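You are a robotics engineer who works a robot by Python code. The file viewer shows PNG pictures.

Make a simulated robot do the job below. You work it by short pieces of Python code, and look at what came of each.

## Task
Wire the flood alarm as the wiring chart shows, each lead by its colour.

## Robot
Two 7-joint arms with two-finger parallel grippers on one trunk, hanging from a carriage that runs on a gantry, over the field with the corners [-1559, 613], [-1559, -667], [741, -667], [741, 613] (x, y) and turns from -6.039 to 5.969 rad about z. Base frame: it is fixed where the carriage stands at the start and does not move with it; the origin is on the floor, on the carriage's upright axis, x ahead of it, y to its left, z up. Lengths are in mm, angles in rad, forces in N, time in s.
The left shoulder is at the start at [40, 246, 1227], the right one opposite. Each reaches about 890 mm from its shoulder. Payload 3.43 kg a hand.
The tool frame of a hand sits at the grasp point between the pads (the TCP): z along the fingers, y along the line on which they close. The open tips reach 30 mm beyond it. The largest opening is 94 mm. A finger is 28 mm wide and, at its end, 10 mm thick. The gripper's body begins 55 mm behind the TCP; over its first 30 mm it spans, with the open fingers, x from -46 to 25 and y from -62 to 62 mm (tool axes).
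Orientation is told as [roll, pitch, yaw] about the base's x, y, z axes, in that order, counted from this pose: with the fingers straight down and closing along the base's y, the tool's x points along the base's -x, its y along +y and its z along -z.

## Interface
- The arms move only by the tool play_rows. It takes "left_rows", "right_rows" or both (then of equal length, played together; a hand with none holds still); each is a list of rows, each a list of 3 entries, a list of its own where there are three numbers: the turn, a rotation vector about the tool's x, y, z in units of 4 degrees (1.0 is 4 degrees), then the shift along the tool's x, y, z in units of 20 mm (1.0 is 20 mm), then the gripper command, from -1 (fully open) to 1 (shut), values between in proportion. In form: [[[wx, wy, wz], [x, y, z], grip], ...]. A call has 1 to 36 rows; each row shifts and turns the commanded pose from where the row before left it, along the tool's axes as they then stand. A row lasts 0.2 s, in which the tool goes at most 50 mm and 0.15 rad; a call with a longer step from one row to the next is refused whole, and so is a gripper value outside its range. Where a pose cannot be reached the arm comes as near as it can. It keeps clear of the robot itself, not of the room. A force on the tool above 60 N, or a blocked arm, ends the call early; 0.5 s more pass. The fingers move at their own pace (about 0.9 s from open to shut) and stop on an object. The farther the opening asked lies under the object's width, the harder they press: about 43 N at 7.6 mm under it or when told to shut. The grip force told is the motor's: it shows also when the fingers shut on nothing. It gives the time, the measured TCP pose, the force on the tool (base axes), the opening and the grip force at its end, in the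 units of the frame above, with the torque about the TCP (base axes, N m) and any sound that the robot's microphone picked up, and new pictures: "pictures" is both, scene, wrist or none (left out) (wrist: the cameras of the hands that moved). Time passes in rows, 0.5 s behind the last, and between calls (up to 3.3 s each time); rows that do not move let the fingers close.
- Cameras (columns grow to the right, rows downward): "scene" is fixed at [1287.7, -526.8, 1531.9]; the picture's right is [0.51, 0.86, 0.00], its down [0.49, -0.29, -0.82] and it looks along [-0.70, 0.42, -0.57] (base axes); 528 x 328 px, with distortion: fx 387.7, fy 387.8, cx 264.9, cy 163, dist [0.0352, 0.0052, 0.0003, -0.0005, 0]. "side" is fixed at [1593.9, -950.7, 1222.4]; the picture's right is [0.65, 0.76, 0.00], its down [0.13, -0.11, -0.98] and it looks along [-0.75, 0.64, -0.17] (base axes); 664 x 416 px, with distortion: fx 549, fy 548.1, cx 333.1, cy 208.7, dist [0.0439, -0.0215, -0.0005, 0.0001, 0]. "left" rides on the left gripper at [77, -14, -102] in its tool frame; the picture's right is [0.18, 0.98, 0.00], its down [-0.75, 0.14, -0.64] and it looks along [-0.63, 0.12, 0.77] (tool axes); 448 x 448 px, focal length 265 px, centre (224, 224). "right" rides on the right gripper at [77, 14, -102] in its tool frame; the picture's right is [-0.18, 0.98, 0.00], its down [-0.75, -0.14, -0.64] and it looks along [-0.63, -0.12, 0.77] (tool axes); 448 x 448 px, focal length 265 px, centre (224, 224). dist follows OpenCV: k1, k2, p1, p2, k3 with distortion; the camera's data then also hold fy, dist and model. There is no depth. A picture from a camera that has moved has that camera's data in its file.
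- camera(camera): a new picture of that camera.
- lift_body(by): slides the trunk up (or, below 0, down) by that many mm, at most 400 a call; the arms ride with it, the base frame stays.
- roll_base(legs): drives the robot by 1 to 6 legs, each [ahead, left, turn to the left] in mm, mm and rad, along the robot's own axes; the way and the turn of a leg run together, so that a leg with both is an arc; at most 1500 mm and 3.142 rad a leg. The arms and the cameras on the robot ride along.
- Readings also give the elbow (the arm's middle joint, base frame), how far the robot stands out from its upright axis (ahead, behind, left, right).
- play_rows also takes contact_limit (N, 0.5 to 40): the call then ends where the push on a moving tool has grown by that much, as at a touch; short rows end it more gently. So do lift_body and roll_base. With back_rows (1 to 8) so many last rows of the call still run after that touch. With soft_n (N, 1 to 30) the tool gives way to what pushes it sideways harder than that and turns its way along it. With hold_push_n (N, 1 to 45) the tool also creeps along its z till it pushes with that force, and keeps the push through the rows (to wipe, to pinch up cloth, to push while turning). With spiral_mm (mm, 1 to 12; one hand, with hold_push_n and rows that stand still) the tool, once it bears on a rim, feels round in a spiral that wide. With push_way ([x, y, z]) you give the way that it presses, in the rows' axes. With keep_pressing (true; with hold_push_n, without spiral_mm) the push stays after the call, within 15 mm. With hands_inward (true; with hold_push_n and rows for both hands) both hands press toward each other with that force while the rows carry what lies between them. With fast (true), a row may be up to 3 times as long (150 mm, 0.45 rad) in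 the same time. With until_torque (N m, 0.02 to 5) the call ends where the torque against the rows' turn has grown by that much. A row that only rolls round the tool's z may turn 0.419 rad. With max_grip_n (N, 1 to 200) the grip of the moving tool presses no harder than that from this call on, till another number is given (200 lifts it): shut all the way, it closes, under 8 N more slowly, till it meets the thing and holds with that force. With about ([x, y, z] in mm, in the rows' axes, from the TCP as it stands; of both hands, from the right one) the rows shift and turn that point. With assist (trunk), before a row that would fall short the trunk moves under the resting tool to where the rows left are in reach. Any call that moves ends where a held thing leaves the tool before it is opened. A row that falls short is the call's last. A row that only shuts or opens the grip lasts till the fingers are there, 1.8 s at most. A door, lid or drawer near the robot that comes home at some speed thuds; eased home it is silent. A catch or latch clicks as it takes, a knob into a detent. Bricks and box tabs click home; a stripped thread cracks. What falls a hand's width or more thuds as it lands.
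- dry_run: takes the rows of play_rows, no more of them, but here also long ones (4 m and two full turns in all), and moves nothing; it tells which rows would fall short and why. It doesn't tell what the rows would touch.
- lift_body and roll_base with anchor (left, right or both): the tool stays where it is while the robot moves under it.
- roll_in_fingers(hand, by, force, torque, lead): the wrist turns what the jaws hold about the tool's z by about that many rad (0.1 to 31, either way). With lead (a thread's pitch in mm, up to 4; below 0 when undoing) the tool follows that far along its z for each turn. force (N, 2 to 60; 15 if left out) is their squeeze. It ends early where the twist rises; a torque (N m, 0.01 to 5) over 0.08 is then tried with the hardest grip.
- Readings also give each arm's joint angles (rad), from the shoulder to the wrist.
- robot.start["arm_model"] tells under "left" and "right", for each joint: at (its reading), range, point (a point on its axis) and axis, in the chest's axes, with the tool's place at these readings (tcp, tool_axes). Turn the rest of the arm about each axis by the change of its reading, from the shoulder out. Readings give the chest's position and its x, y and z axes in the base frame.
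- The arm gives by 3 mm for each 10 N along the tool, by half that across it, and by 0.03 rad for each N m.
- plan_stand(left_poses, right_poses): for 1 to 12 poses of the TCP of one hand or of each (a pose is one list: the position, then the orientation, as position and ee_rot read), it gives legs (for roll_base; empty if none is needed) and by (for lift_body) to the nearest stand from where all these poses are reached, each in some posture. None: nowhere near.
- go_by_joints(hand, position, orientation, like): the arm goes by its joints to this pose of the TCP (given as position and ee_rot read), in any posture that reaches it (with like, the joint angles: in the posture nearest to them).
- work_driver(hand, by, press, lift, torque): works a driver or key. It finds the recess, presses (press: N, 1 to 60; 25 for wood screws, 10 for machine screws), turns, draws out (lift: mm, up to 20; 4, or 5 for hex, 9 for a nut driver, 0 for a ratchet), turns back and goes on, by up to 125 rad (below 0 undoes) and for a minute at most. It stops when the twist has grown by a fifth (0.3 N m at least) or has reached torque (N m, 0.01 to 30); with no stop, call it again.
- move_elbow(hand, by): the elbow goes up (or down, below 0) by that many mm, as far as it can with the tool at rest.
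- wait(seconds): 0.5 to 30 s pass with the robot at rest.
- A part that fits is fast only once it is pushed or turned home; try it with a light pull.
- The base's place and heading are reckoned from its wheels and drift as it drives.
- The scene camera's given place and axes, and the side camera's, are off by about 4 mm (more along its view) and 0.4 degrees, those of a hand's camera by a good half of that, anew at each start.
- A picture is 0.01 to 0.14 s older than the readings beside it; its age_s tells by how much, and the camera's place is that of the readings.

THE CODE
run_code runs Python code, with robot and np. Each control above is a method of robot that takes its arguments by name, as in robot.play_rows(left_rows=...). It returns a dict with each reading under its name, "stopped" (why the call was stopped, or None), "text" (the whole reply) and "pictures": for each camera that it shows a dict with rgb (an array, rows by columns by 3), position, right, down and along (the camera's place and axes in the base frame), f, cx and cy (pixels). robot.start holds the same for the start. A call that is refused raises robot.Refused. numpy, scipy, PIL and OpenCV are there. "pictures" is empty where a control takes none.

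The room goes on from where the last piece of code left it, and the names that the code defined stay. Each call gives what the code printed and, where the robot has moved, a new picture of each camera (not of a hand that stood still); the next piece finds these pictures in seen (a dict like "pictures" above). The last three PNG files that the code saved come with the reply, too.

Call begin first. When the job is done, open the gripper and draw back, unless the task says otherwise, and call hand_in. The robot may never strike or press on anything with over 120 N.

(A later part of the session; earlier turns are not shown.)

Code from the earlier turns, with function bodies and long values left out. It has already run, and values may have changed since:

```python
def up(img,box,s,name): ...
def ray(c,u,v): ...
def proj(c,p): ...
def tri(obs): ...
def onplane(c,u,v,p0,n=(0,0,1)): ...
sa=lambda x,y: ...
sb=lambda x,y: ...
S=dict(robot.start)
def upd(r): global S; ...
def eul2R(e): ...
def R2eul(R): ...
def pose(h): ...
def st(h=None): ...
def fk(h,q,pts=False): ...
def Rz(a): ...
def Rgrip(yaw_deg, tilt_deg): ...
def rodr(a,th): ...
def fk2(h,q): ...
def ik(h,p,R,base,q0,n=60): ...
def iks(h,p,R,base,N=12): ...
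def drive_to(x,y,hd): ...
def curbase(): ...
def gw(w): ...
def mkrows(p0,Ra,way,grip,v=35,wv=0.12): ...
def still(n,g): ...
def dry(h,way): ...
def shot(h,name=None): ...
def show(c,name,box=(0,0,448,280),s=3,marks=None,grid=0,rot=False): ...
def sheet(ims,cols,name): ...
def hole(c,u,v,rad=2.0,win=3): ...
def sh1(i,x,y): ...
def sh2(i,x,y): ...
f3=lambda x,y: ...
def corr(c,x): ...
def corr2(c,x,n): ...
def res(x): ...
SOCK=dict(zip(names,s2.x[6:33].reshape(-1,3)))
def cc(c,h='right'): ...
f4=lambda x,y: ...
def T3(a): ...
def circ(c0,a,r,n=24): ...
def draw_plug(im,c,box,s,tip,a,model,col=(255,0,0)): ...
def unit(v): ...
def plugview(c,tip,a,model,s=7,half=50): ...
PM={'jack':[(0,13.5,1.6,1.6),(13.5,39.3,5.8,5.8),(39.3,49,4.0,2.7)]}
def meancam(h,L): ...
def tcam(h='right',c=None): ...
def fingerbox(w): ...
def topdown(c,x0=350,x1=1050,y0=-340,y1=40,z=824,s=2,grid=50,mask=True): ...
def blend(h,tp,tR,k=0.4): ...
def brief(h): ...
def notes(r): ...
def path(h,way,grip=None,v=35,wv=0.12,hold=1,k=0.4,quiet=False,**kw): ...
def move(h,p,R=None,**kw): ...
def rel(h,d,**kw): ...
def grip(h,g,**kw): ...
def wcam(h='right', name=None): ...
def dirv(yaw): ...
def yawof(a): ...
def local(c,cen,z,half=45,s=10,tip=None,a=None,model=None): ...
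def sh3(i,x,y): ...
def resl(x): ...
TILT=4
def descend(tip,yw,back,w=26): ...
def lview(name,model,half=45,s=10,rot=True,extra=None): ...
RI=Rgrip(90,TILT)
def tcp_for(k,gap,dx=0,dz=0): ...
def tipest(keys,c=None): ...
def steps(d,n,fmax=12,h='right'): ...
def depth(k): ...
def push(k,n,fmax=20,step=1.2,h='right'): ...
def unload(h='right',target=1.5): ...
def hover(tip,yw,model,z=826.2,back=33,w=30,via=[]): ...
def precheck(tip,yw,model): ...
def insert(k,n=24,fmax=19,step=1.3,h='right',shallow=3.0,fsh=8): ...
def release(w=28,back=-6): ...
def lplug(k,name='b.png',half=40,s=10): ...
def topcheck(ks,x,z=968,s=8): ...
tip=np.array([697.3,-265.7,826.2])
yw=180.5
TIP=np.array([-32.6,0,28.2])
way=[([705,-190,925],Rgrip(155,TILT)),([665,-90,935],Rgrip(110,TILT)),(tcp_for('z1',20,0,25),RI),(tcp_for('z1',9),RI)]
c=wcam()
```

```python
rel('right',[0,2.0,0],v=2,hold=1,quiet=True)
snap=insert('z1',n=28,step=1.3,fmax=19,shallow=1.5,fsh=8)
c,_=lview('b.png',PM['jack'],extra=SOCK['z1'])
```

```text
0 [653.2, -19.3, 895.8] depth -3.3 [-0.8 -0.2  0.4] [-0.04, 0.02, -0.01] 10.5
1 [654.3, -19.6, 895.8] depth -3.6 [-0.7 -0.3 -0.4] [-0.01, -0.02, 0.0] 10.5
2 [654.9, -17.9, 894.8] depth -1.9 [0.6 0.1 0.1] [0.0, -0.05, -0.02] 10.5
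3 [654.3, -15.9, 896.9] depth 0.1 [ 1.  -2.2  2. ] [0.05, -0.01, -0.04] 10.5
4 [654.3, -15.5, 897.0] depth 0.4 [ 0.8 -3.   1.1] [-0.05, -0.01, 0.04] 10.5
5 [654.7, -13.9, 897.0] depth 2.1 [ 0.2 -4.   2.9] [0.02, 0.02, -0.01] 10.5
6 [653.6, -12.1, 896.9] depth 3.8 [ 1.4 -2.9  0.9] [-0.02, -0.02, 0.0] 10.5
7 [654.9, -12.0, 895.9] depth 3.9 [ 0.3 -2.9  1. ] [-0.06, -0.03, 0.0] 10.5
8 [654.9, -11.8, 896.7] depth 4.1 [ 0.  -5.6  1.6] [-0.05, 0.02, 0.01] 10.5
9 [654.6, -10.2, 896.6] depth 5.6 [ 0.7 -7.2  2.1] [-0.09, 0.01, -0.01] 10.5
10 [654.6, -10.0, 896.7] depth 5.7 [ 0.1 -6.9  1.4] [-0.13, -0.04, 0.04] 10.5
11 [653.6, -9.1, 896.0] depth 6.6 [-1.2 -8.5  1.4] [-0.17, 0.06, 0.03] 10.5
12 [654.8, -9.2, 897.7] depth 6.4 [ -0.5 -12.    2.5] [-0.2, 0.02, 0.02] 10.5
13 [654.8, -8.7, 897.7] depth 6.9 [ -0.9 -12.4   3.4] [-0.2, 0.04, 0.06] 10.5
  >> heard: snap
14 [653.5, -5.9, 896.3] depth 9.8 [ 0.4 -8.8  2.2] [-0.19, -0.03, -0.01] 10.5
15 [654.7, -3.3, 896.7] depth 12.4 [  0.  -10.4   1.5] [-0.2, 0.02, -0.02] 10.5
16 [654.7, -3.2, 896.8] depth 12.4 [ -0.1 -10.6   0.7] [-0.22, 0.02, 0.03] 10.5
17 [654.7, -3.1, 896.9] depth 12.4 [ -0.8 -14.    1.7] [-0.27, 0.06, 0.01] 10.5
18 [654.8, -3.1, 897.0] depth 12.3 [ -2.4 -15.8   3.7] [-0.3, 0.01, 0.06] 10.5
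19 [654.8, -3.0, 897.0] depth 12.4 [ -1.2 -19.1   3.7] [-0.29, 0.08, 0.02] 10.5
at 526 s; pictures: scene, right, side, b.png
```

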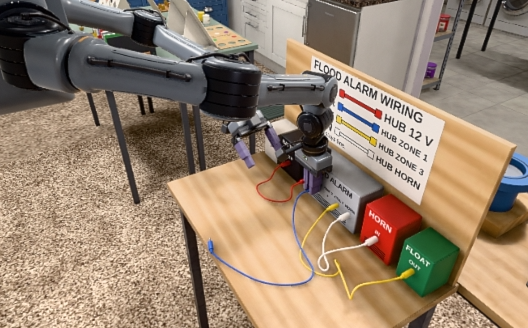

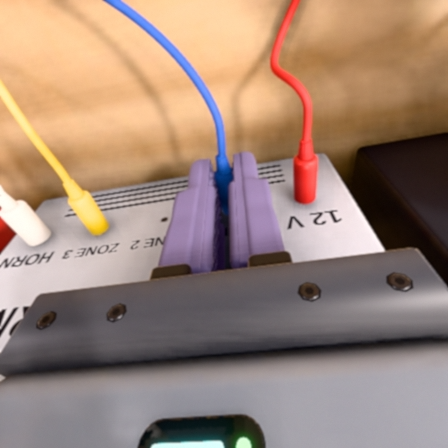

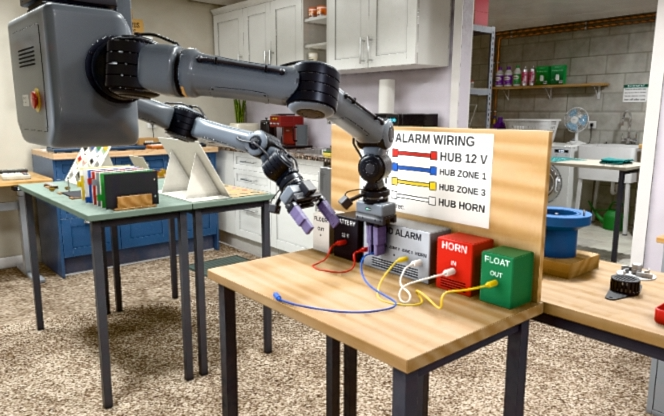

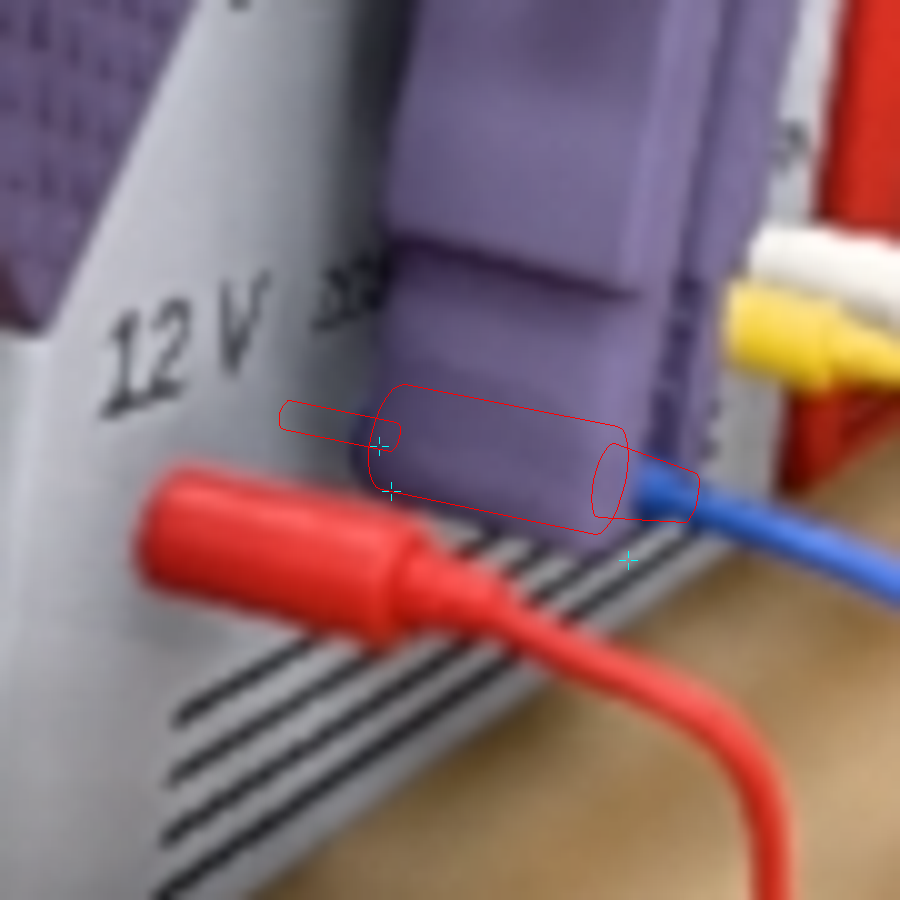

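```python
release();lplug('z1')
path('right',[([660,-120,960],Rgrip(130,TILT)),([665,-315,930],Rgrip(180,TILT))],grip=gw(60),quiet=True)
c=wcam('right','e1');topdown(c,560,780,-390,-230,824,5,grid=20).save('a.png')
```

```text
unload [654.6, -3.1, 896.9] [-0.2, -10.9, 0.3]
  unload [654.5, -3.2, 896.8] [1.3, -4.2, -3.7]
right p [654.0, -3.2, 897.2] rot [-0.002, -0.05, 1.567] F [0.5, 0.2, -0.3] M [0.04, 0.01, 0.02] w 28.6 g 0.1 stop: None
right p [654.6, -7.7, 941.5] rot [0.002, -0.072, 1.568] F [-0.6, -0.3, -0.7] M [0.02, -0.01, 0.07] w 28.6 g 0.1 stop: None
at 535 s; pictures: scene, right, side, b.png, a.png
```

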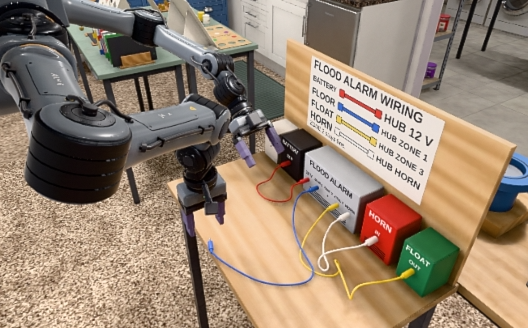

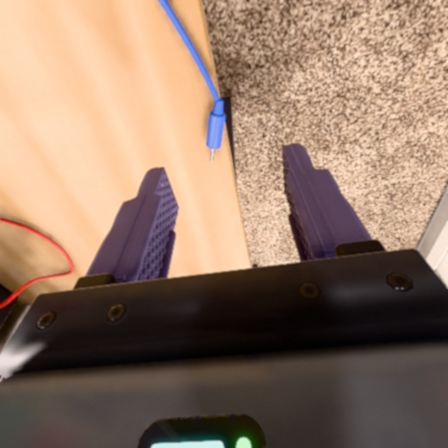

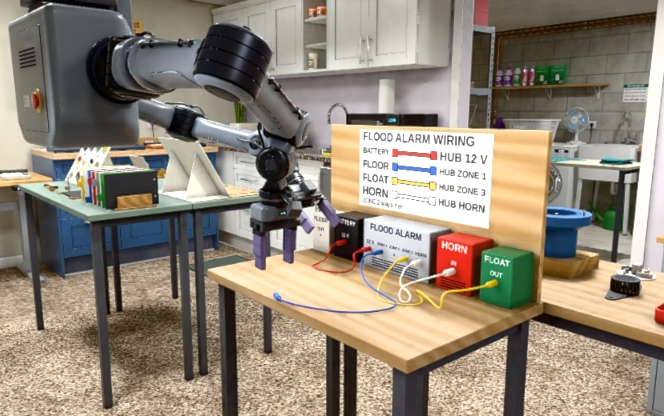

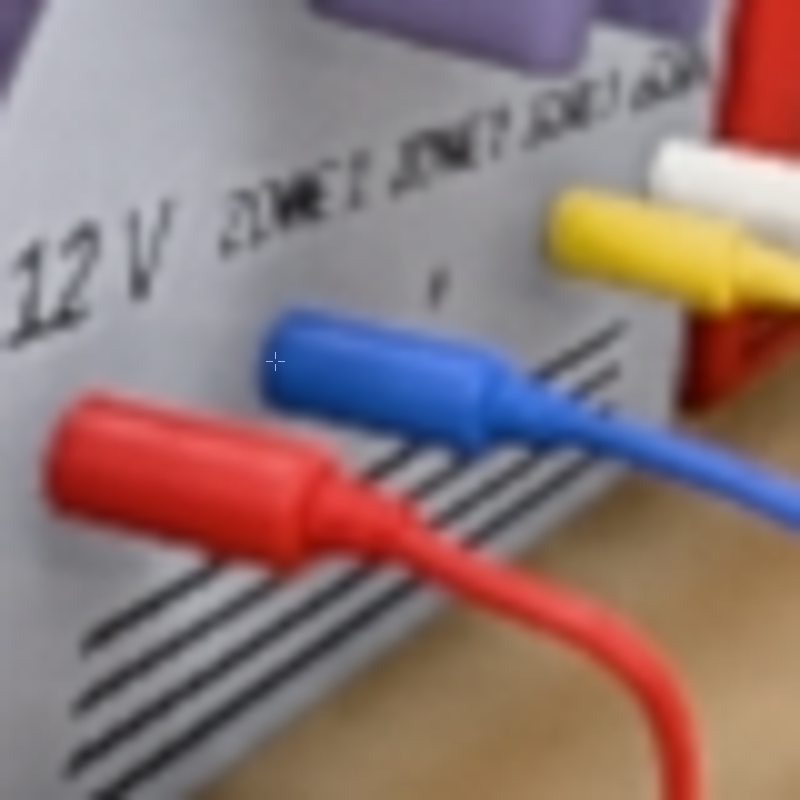

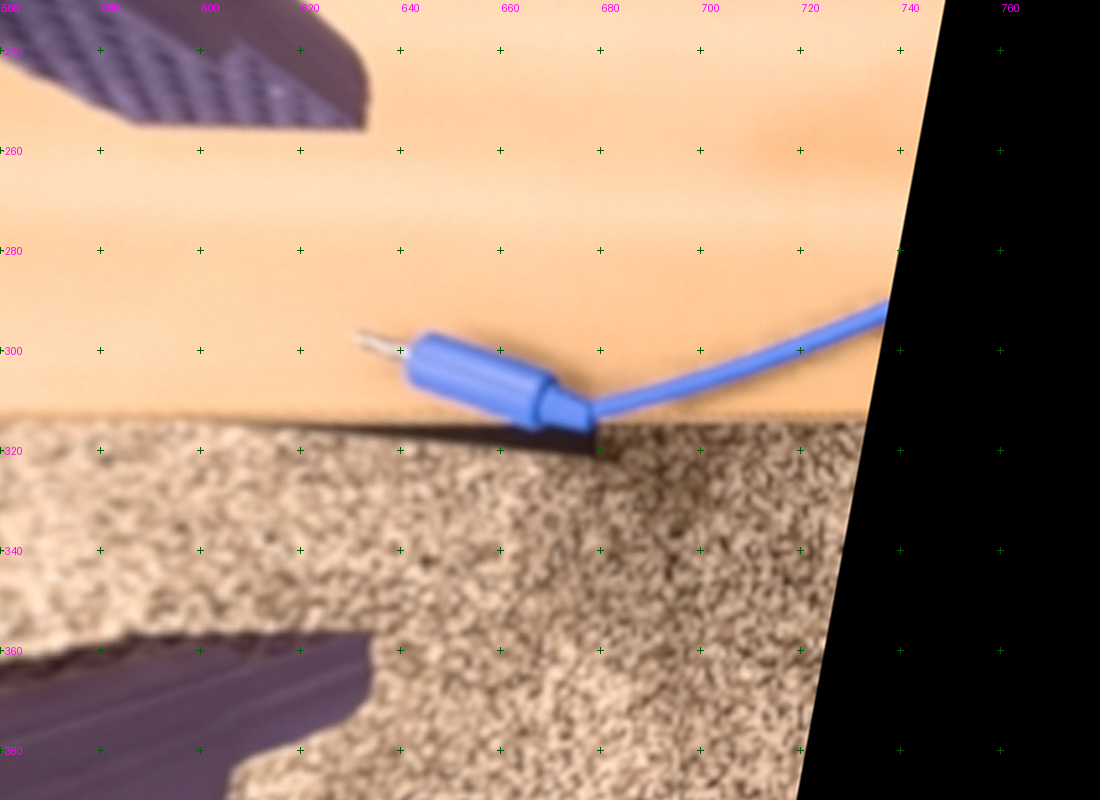

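```python
L=hover((633,-297.5),161,PM['jack'],z=826.2,back=33,w=30)
```

```text
right p [663.9, -307.5, 881.3] rot [-0.008, -0.074, 2.811] F [-0.1, -0.2, -0.2] M [-0.02, -0.03, 0.03] w 30.6 g 0.0 stop: None
at 536 s; pictures: scene, right, side, a.png
```

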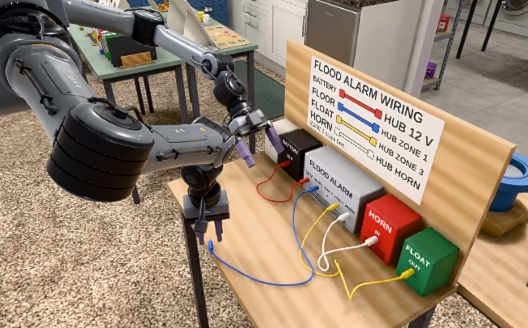

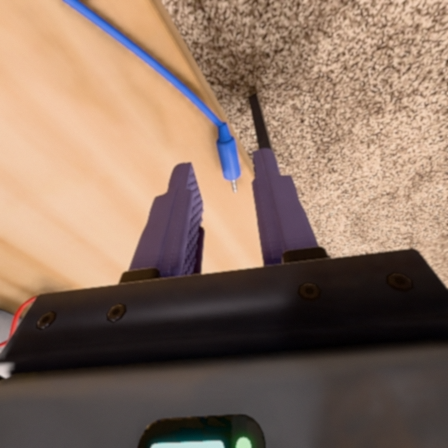

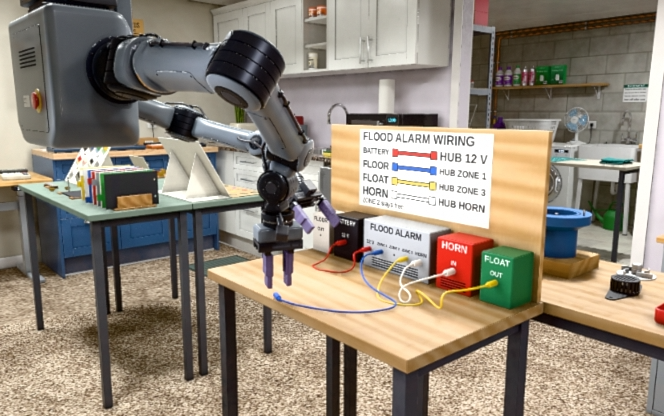

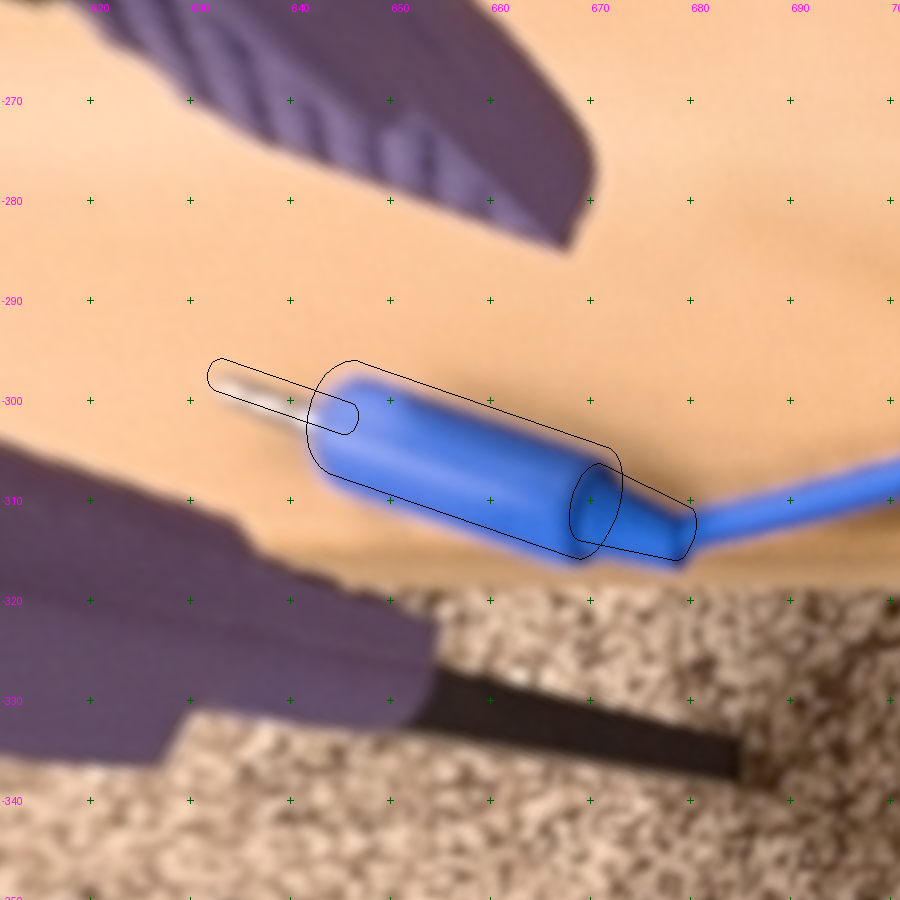

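```python
tip=np.array([633.2,-298.7,826.2]);yw=161.
r=descend(tip,yw,33.6,w=26)
c,L=precheck(tip,yw,PM['jack'])
```

```text
right p [664.7, -308.7, 852.5] rot [-0.004, -0.066, 2.812] F [-0.2, -0.3, 0.7] M [0.02, 0.03, -0.02] w 26.7 g 0.1 stop: None
[ 665.08 -309.04  852.46] tip in tool [-31.71   0.64  28.41] axis [-1.   -0.    0.07]
at 539 s; pictures: scene, right, side, a.png
```

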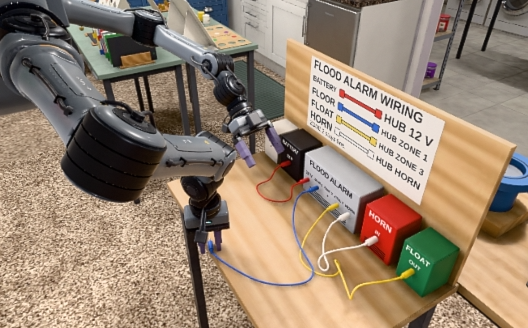

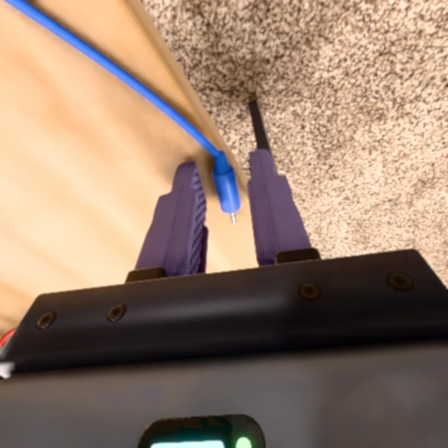

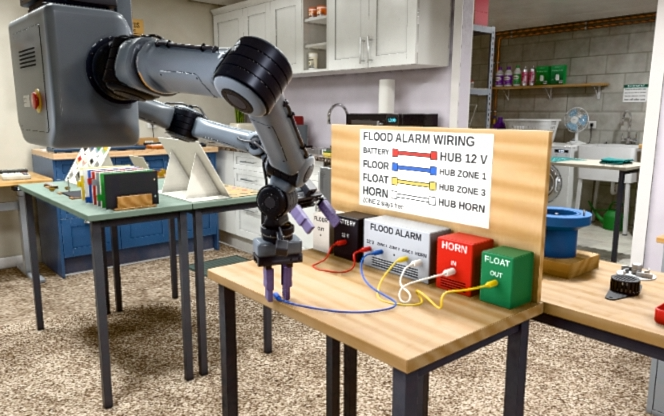

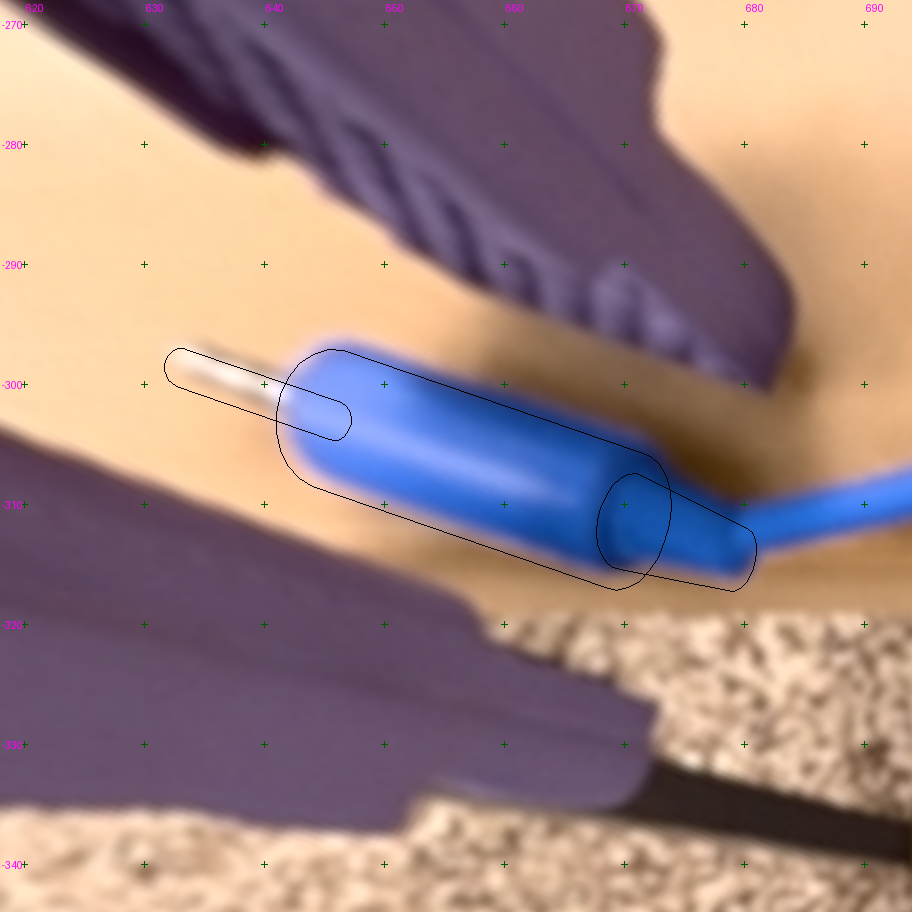

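```python
TIP=np.array([-32.0,0,28.4])
r=grip('right',1.0)
r=rel('right',[0,8,40],v=10,quiet=True)
r=path('left',[([400,-80,965],Rgrip(10,48)),([270,-75,925],Rgrip(10,51))],quiet=True)
way=[([560,-260,920],Rgrip(150,TILT)),([450,-170,925],Rgrip(115,TILT)),([415,-70,920],Rgrip(92,TILT)),(tcp_for('floor',20,0,8),RI),(tcp_for('floor',9),RI)]
print(dry('right',[(np.array(p,float),R) for p,R in way]))
r=path('right',way,v=14,wv=0.08,hold=2)
c,_=lview('b.png',PM['jack'],extra=SOCK['floor'])
c=wcam();print(c['tcp']+c['R']@TIP-SOCK['floor'],S['right_joint angles'])
show(c,'a.png',(20,100,448,280),3,marks=proj(c,np.array(list(SOCK.values()))),grid=20)
```

```text
right p [664.7, -308.7, 852.4] rot [-0.004, -0.066, 2.812] F [-0.3, 1.2, 0.0] M [0.0, -0.05, -0.02] w 10.5 g 43.0 stop: None
every row is in reach
right p [410.3, -24.7, 897.6] rot [0.006, -0.073, 1.574] F [-0.4, -0.4, 0.4] M [0.0, 0.01, 0.0] w 10.5 g 43.6 stop: None
[-0.13 -9.03  1.7 ] [1.47, 0.401, -1.836, 1.395, -1.211, -0.096, 2.566]
at 550 s; pictures: scene, right, left, side, b.png, a.png
```

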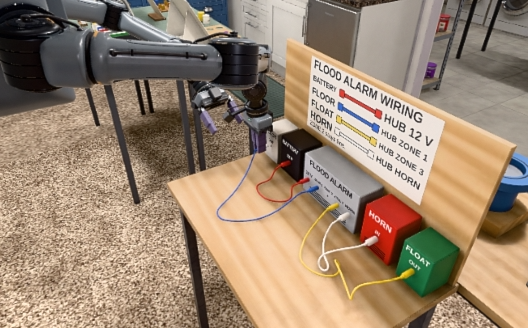

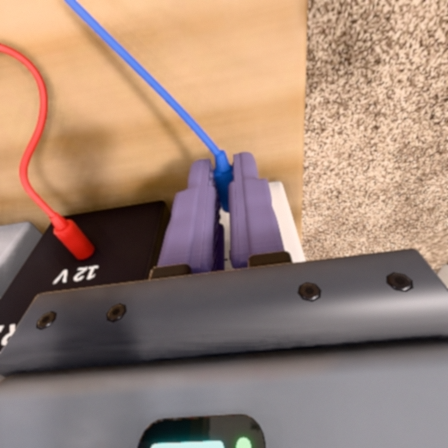

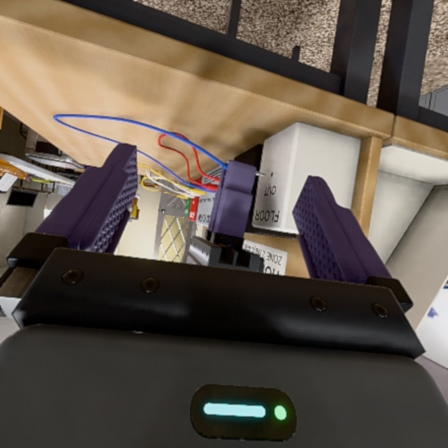

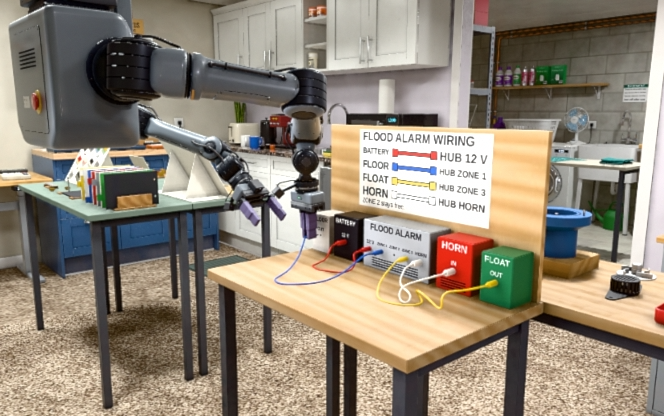

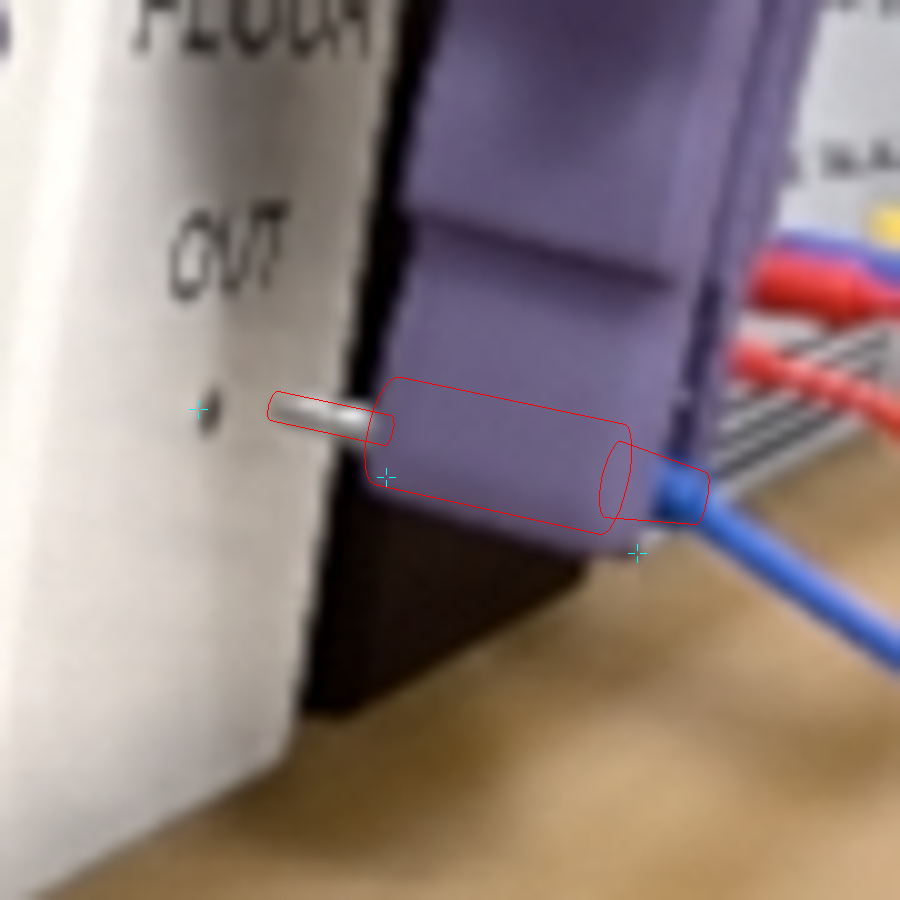

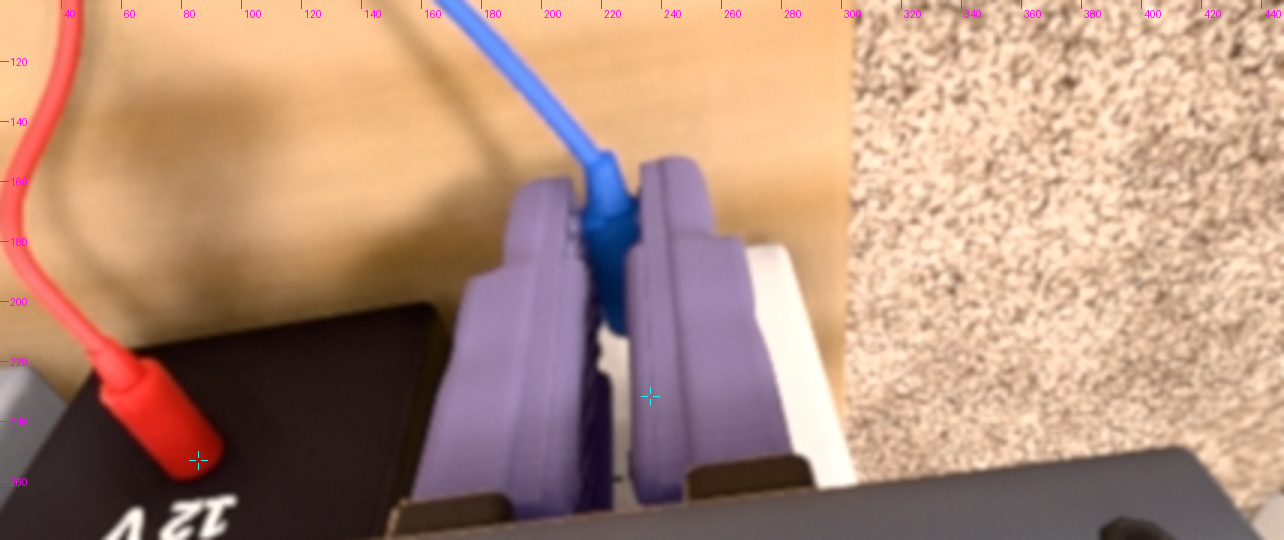

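```python
rel('right',[0,4.5,-1.5],v=2,hold=2)
c,_=lview('a.png',PM['jack'],extra=SOCK['floor'])
c=wcam();print(c['tcp']+c['R']@TIP-SOCK['floor'])
snap=insert('floor',n=28,step=1.3,fmax=19,shallow=1.5,fsh=8)
c,_=lview('b.png',PM['jack'],extra=SOCK['floor'])
```

```text
right p [410.7, -21.5, 896.0] rot [0.007, -0.071, 1.574] F [0.4, -0.2, -0.7] M [0.02, 0.01, 0.0] w 10.5 g 42.7 stop: None
[-0.42 -5.35 -0.02]
0 [409.6, -17.9, 896.5] depth -2.4 [-0.3  0.2 -0.3] [0.0, 0.0, -0.04] 10.5
1 [410.0, -16.4, 896.3] depth -0.9 [-0.1  0.3  0.4] [-0.02, -0.02, 0.01] 10.5
2 [410.6, -16.4, 894.6] depth -0.9 [-0.5  0.   0. ] [-0.01, 0.01, -0.01] 10.5
3 [411.7, -14.2, 896.0] depth 1.3 [ 1.4 -2.  -0.7] [-0.03, -0.01, -0.01] 10.5
4 [410.2, -16.6, 895.8] depth -1.1 [ 1.7 -1.4 -1.2] [-0.09, -0.05, -0.06] 10.5
5 [410.8, -12.9, 894.2] depth 2.6 [ 2.3 -4.   0. ] [-0.05, -0.06, -0.07] 10.5
6 [410.8, -12.5, 894.2] depth 3.0 [ 0.9 -3.4  0.7] [-0.07, -0.01, -0.05] 10.5
7 [412.3, -10.8, 895.2] depth 4.7 [ 1.1 -3.1  1.4] [-0.05, -0.08, -0.07] 10.5
8 [410.8, -9.0, 895.6] depth 6.5 [ 1.4 -3.   1. ] [-0.04, -0.05, -0.07] 10.5
9 [410.9, -8.6, 895.6] depth 6.9 [ 0.9 -4.7  1.6] [-0.03, -0.07, -0.01] 10.5
10 [412.6, -7.7, 896.2] depth 7.7 [ 0.2 -6.  -0.9] [-0.16, -0.07, -0.01] 10.5
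11 [412.6, -7.3, 896.1] depth 8.1 [ 1.5 -7.8  2.2] [-0.13, -0.03, -0.09] 10.5
12 [411.2, -7.4, 895.9] depth 7.9 [  1.2 -10.1   3.3] [-0.2, -0.02, -0.03] 10.5
13 [411.2, -6.6, 895.4] depth 8.6 [  0.3 -12.    2.5] [-0.22, -0.03, -0.04] 10.5
14 [411.1, -4.3, 897.0] depth 11.0 [ 1.1 -8.2  0.8] [-0.22, -0.04, -0.03] 10.5
  >> heard: snap
15 [411.0, -3.5, 896.0] depth 11.7 [ 0.5 -8.2  0.5] [-0.23, -0.01, 0.01] 10.5
16 [411.9, -2.3, 896.2] depth 12.9 [ 0.2 -9.8  0.5] [-0.24, 0.0, 0.0] 10.5
17 [411.8, -2.2, 896.3] depth 13.0 [  0.7 -12.6   1.9] [-0.28, -0.04, -0.04] 10.5
18 [411.8, -2.1, 896.4] depth 13.0 [  1.  -18.1   2.9] [-0.28, -0.01, -0.06] 10.5
19 [411.8, -2.1, 896.4] depth 13.0 [  1.2 -17.2   4.1] [-0.31, -0.04, -0.05] 10.5
20 [411.8, -2.0, 896.5] depth 13.0 [  0.8 -18.7   2.9] [-0.38, -0.02, -0.08] 10.5
21 [411.8, -1.9, 896.5] depth 13.0 [  0.3 -22.3   3.2] [-0.39, 0.0, -0.01] 10.5
at 571 s; pictures: scene, right, side, a.png, b.png
```

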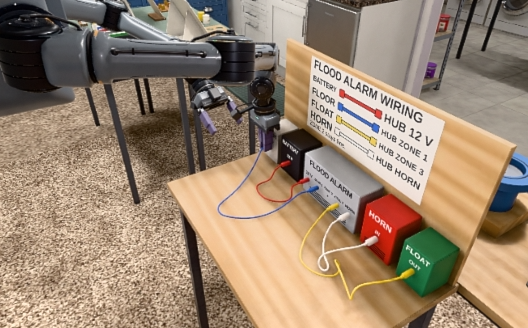

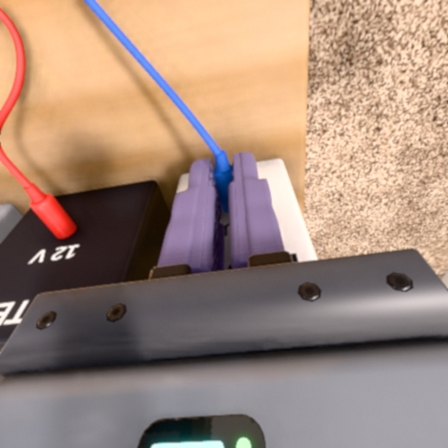

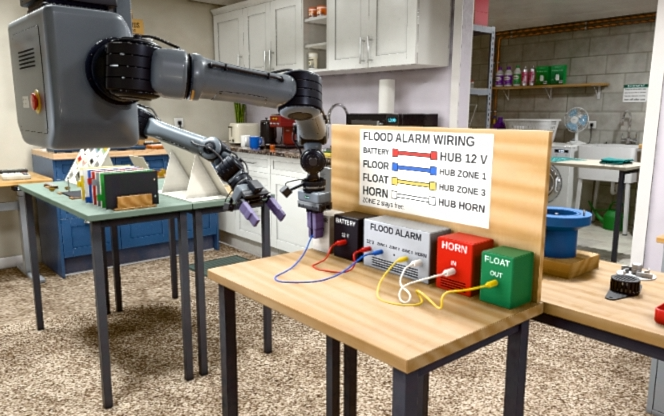

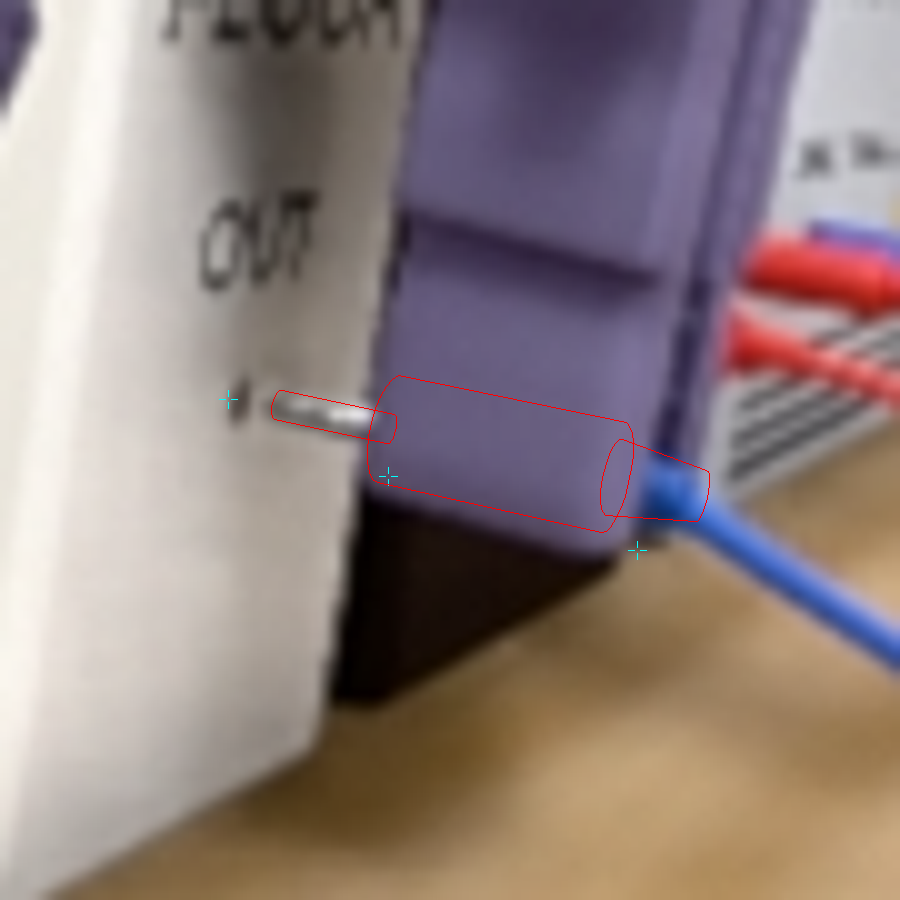

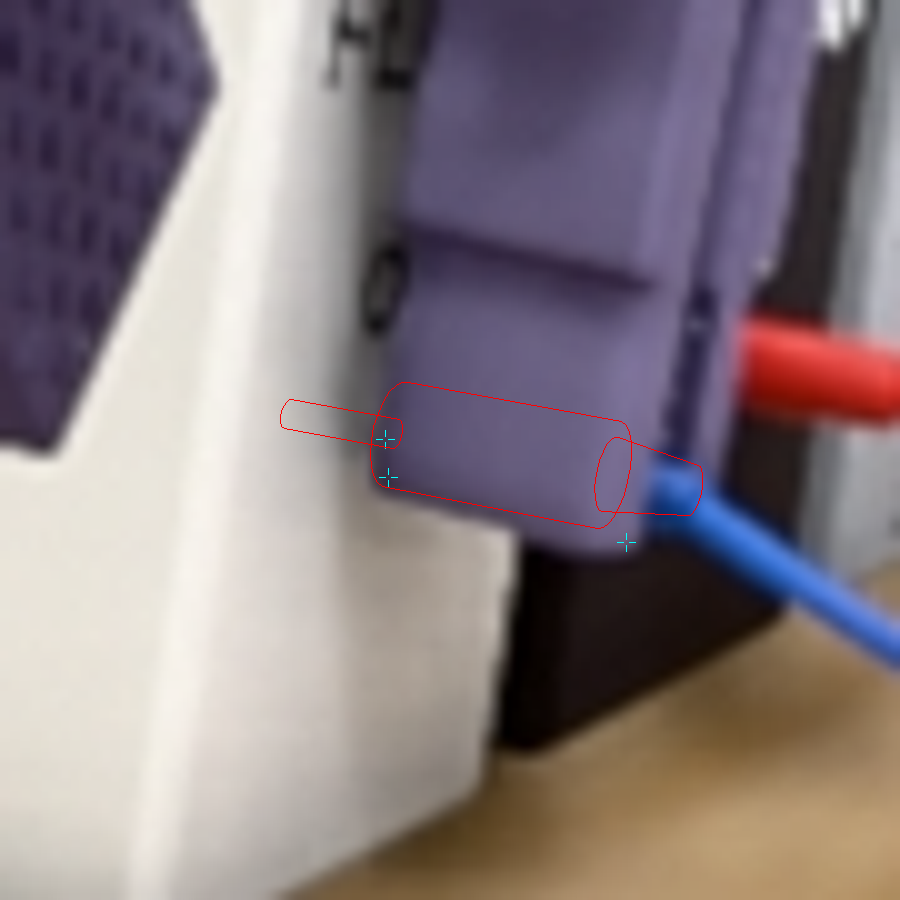

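```python
release();lplug('floor')
path('left',[([170,-150,1020],Rgrip(20,40))],quiet=True)
path('right',[([420,-50,992],Rgrip(110,0)),([400,-30,994],Rgrip(170,0))],quiet=True)
ims=topcheck(['floor'],375,z=994)+topcheck(['batt'],480,z=994)+topcheck(['12v','z1'],600,z=994)
sheet(ims,2,'a.png')
```

```text
unload [411.8, -2.0, 896.5] [0.4, -14.6, -1.5]
  unload [411.8, -2.2, 896.3] [0.4, -7.0, -3.5]
  unload [411.8, -2.3, 896.2] [-0.1, -4.7, -3.8]
right p [411.8, -2.2, 896.3] rot [0.007, -0.055, 1.571] F [0.5, -0.2, 0.5] M [-0.01, -0.01, 0.01] w 28.4 g 0.1 stop: None
right p [412.3, -7.0, 940.0] rot [0.007, -0.074, 1.572] F [0.5, -0.3, 1.1] M [-0.01, -0.01, -0.01] w 28.4 g 0.0 stop: None
[ 447.05   13.96 1093.13]
[ 552.98   12.55 1092.81]
[ 672.33   15.36 1092.6 ]
at 595 s; pictures: scene, right, left, side, b.png, a.png
```

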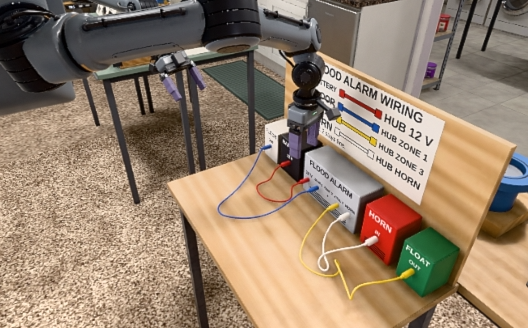

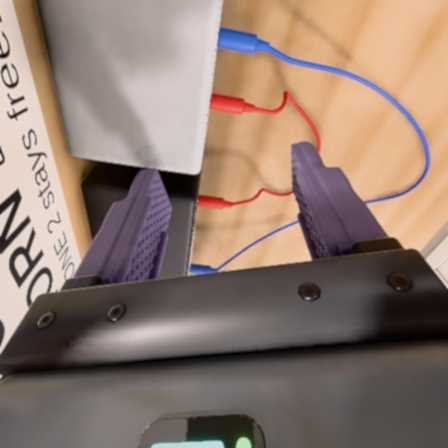

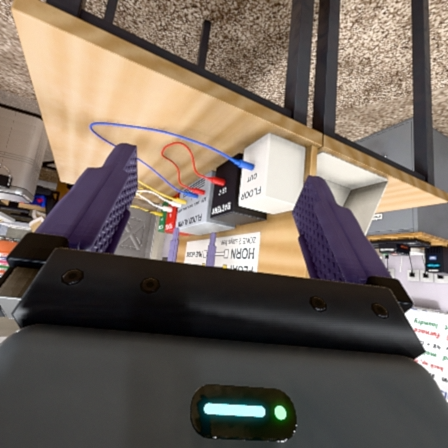

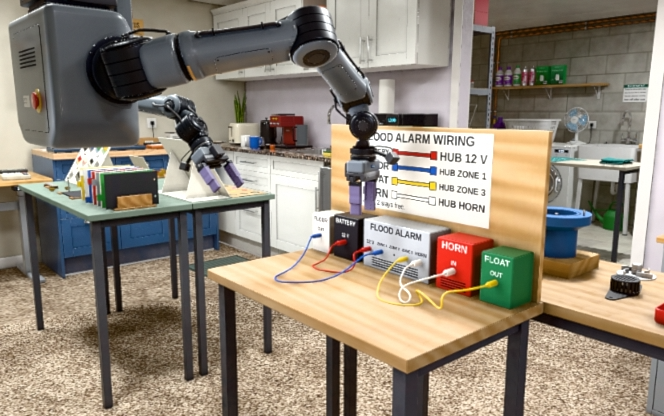

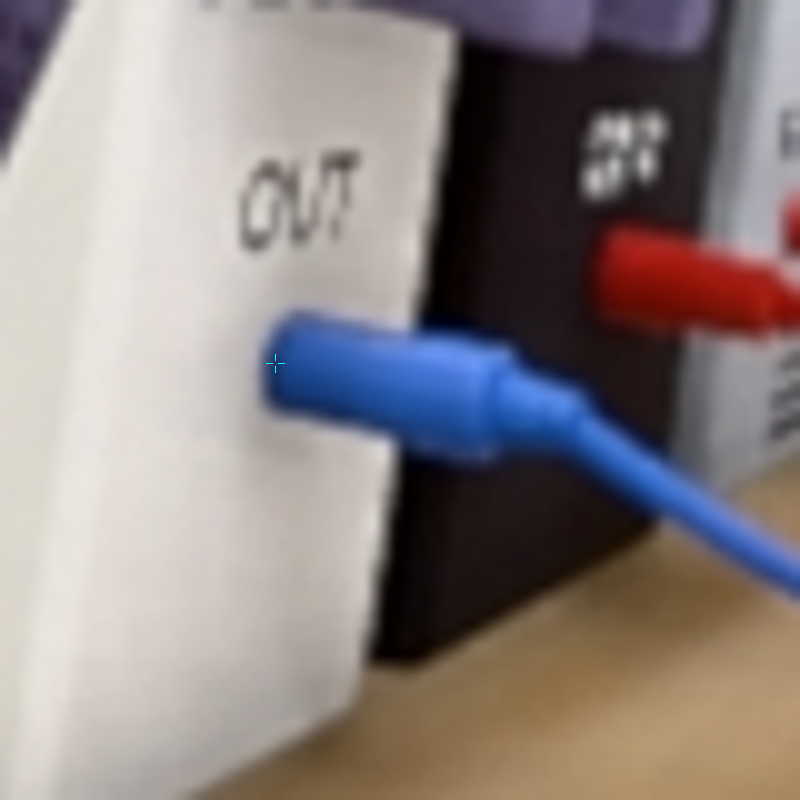

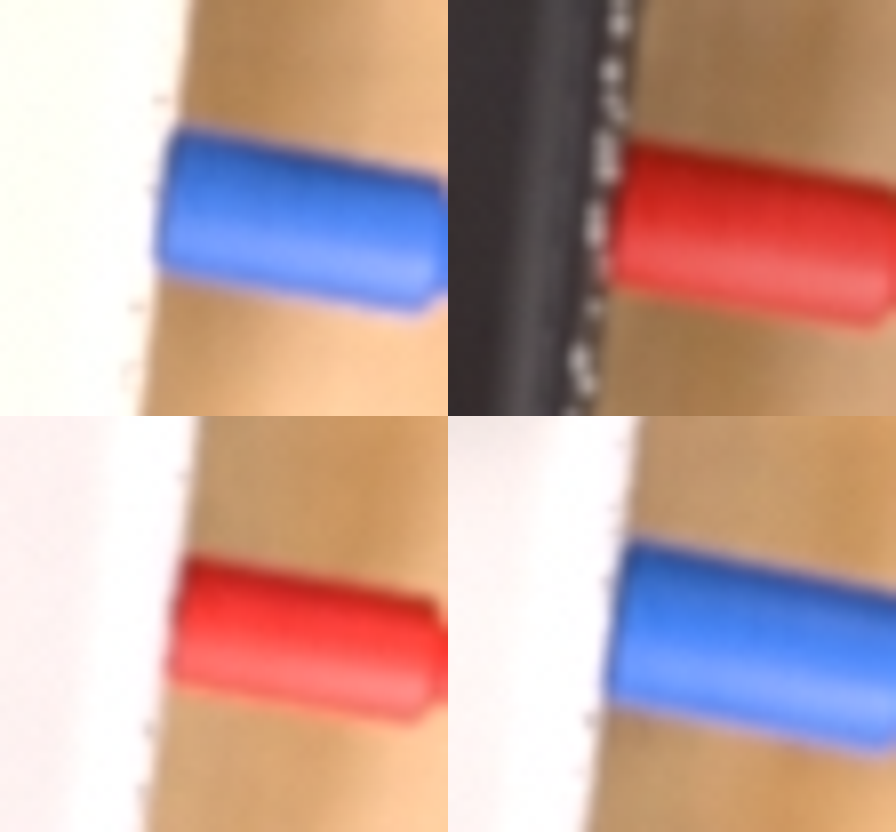

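```python
ims=topcheck(['z3','hh'],720,z=994);sheet(ims,2,'a.png')
path('right',[([715,-90,998],Rgrip(170,0)),([696,-130,985],Rgrip(90,20))],grip=-1,quiet=True)
c=wcam();i1=show(c,None,(0,0,448,280),2.2,rot=True)
w=[(np.array([696,-190,1040.]),Rgrip(90,50))];print(dry('right',w));path('right',w,quiet=True)
c=wcam();i2=show(c,None,(0,0,448,280),2.2,rot=True);sheet([i1,i2],1,'b.png')
path('right',[([680,-260,1080],Rgrip(90,25))],grip=-1,quiet=True)
r=upd(robot.wait(seconds=8));st()
c=shot('side');show(c,'c.png',(250,115,560,340),4.2)
```

```text
[ 793.     15.15 1092.65]
every row is in reach
  >> right hand out of reach, approached as far as the arm can: row 2 (row 2: joint 4 at its end (1 is at the shoulder); short by 19.0 mm and 0.087 rad)
off by [ 11.6  52.  -29.2]
left p [169.6, -149.4, 1018.9] rot [0.004, -0.698, 0.346] F [-0.2, -0.1, 0.4] M [-0.03, 0.0, 0.01] w 94.1 g 0.1 q [1.374, 1.044, -1.571, 2.229, -0.792, -0.113, 1.415] el [-246.5, -335.5, 1250.6]
right p [691.6, -208.1, 1050.5] rot [-0.007, -0.747, 1.576] F [0.5, -0.7, 0.8] M [-0.01, 0.01, 0.01] w 93.8 g 0.2 q [1.822, 2.0, -1.923, 2.519, -0.867, -0.483, 1.868] el [842.7, -637.4, 1249.7]
t 614.1 stopped None base [276.3, -570.1, 1.572] chest [277.6, -568.5, 1288.9]
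at 614 s; pictures: scene, right, side, a.png, b.png, c.png
```

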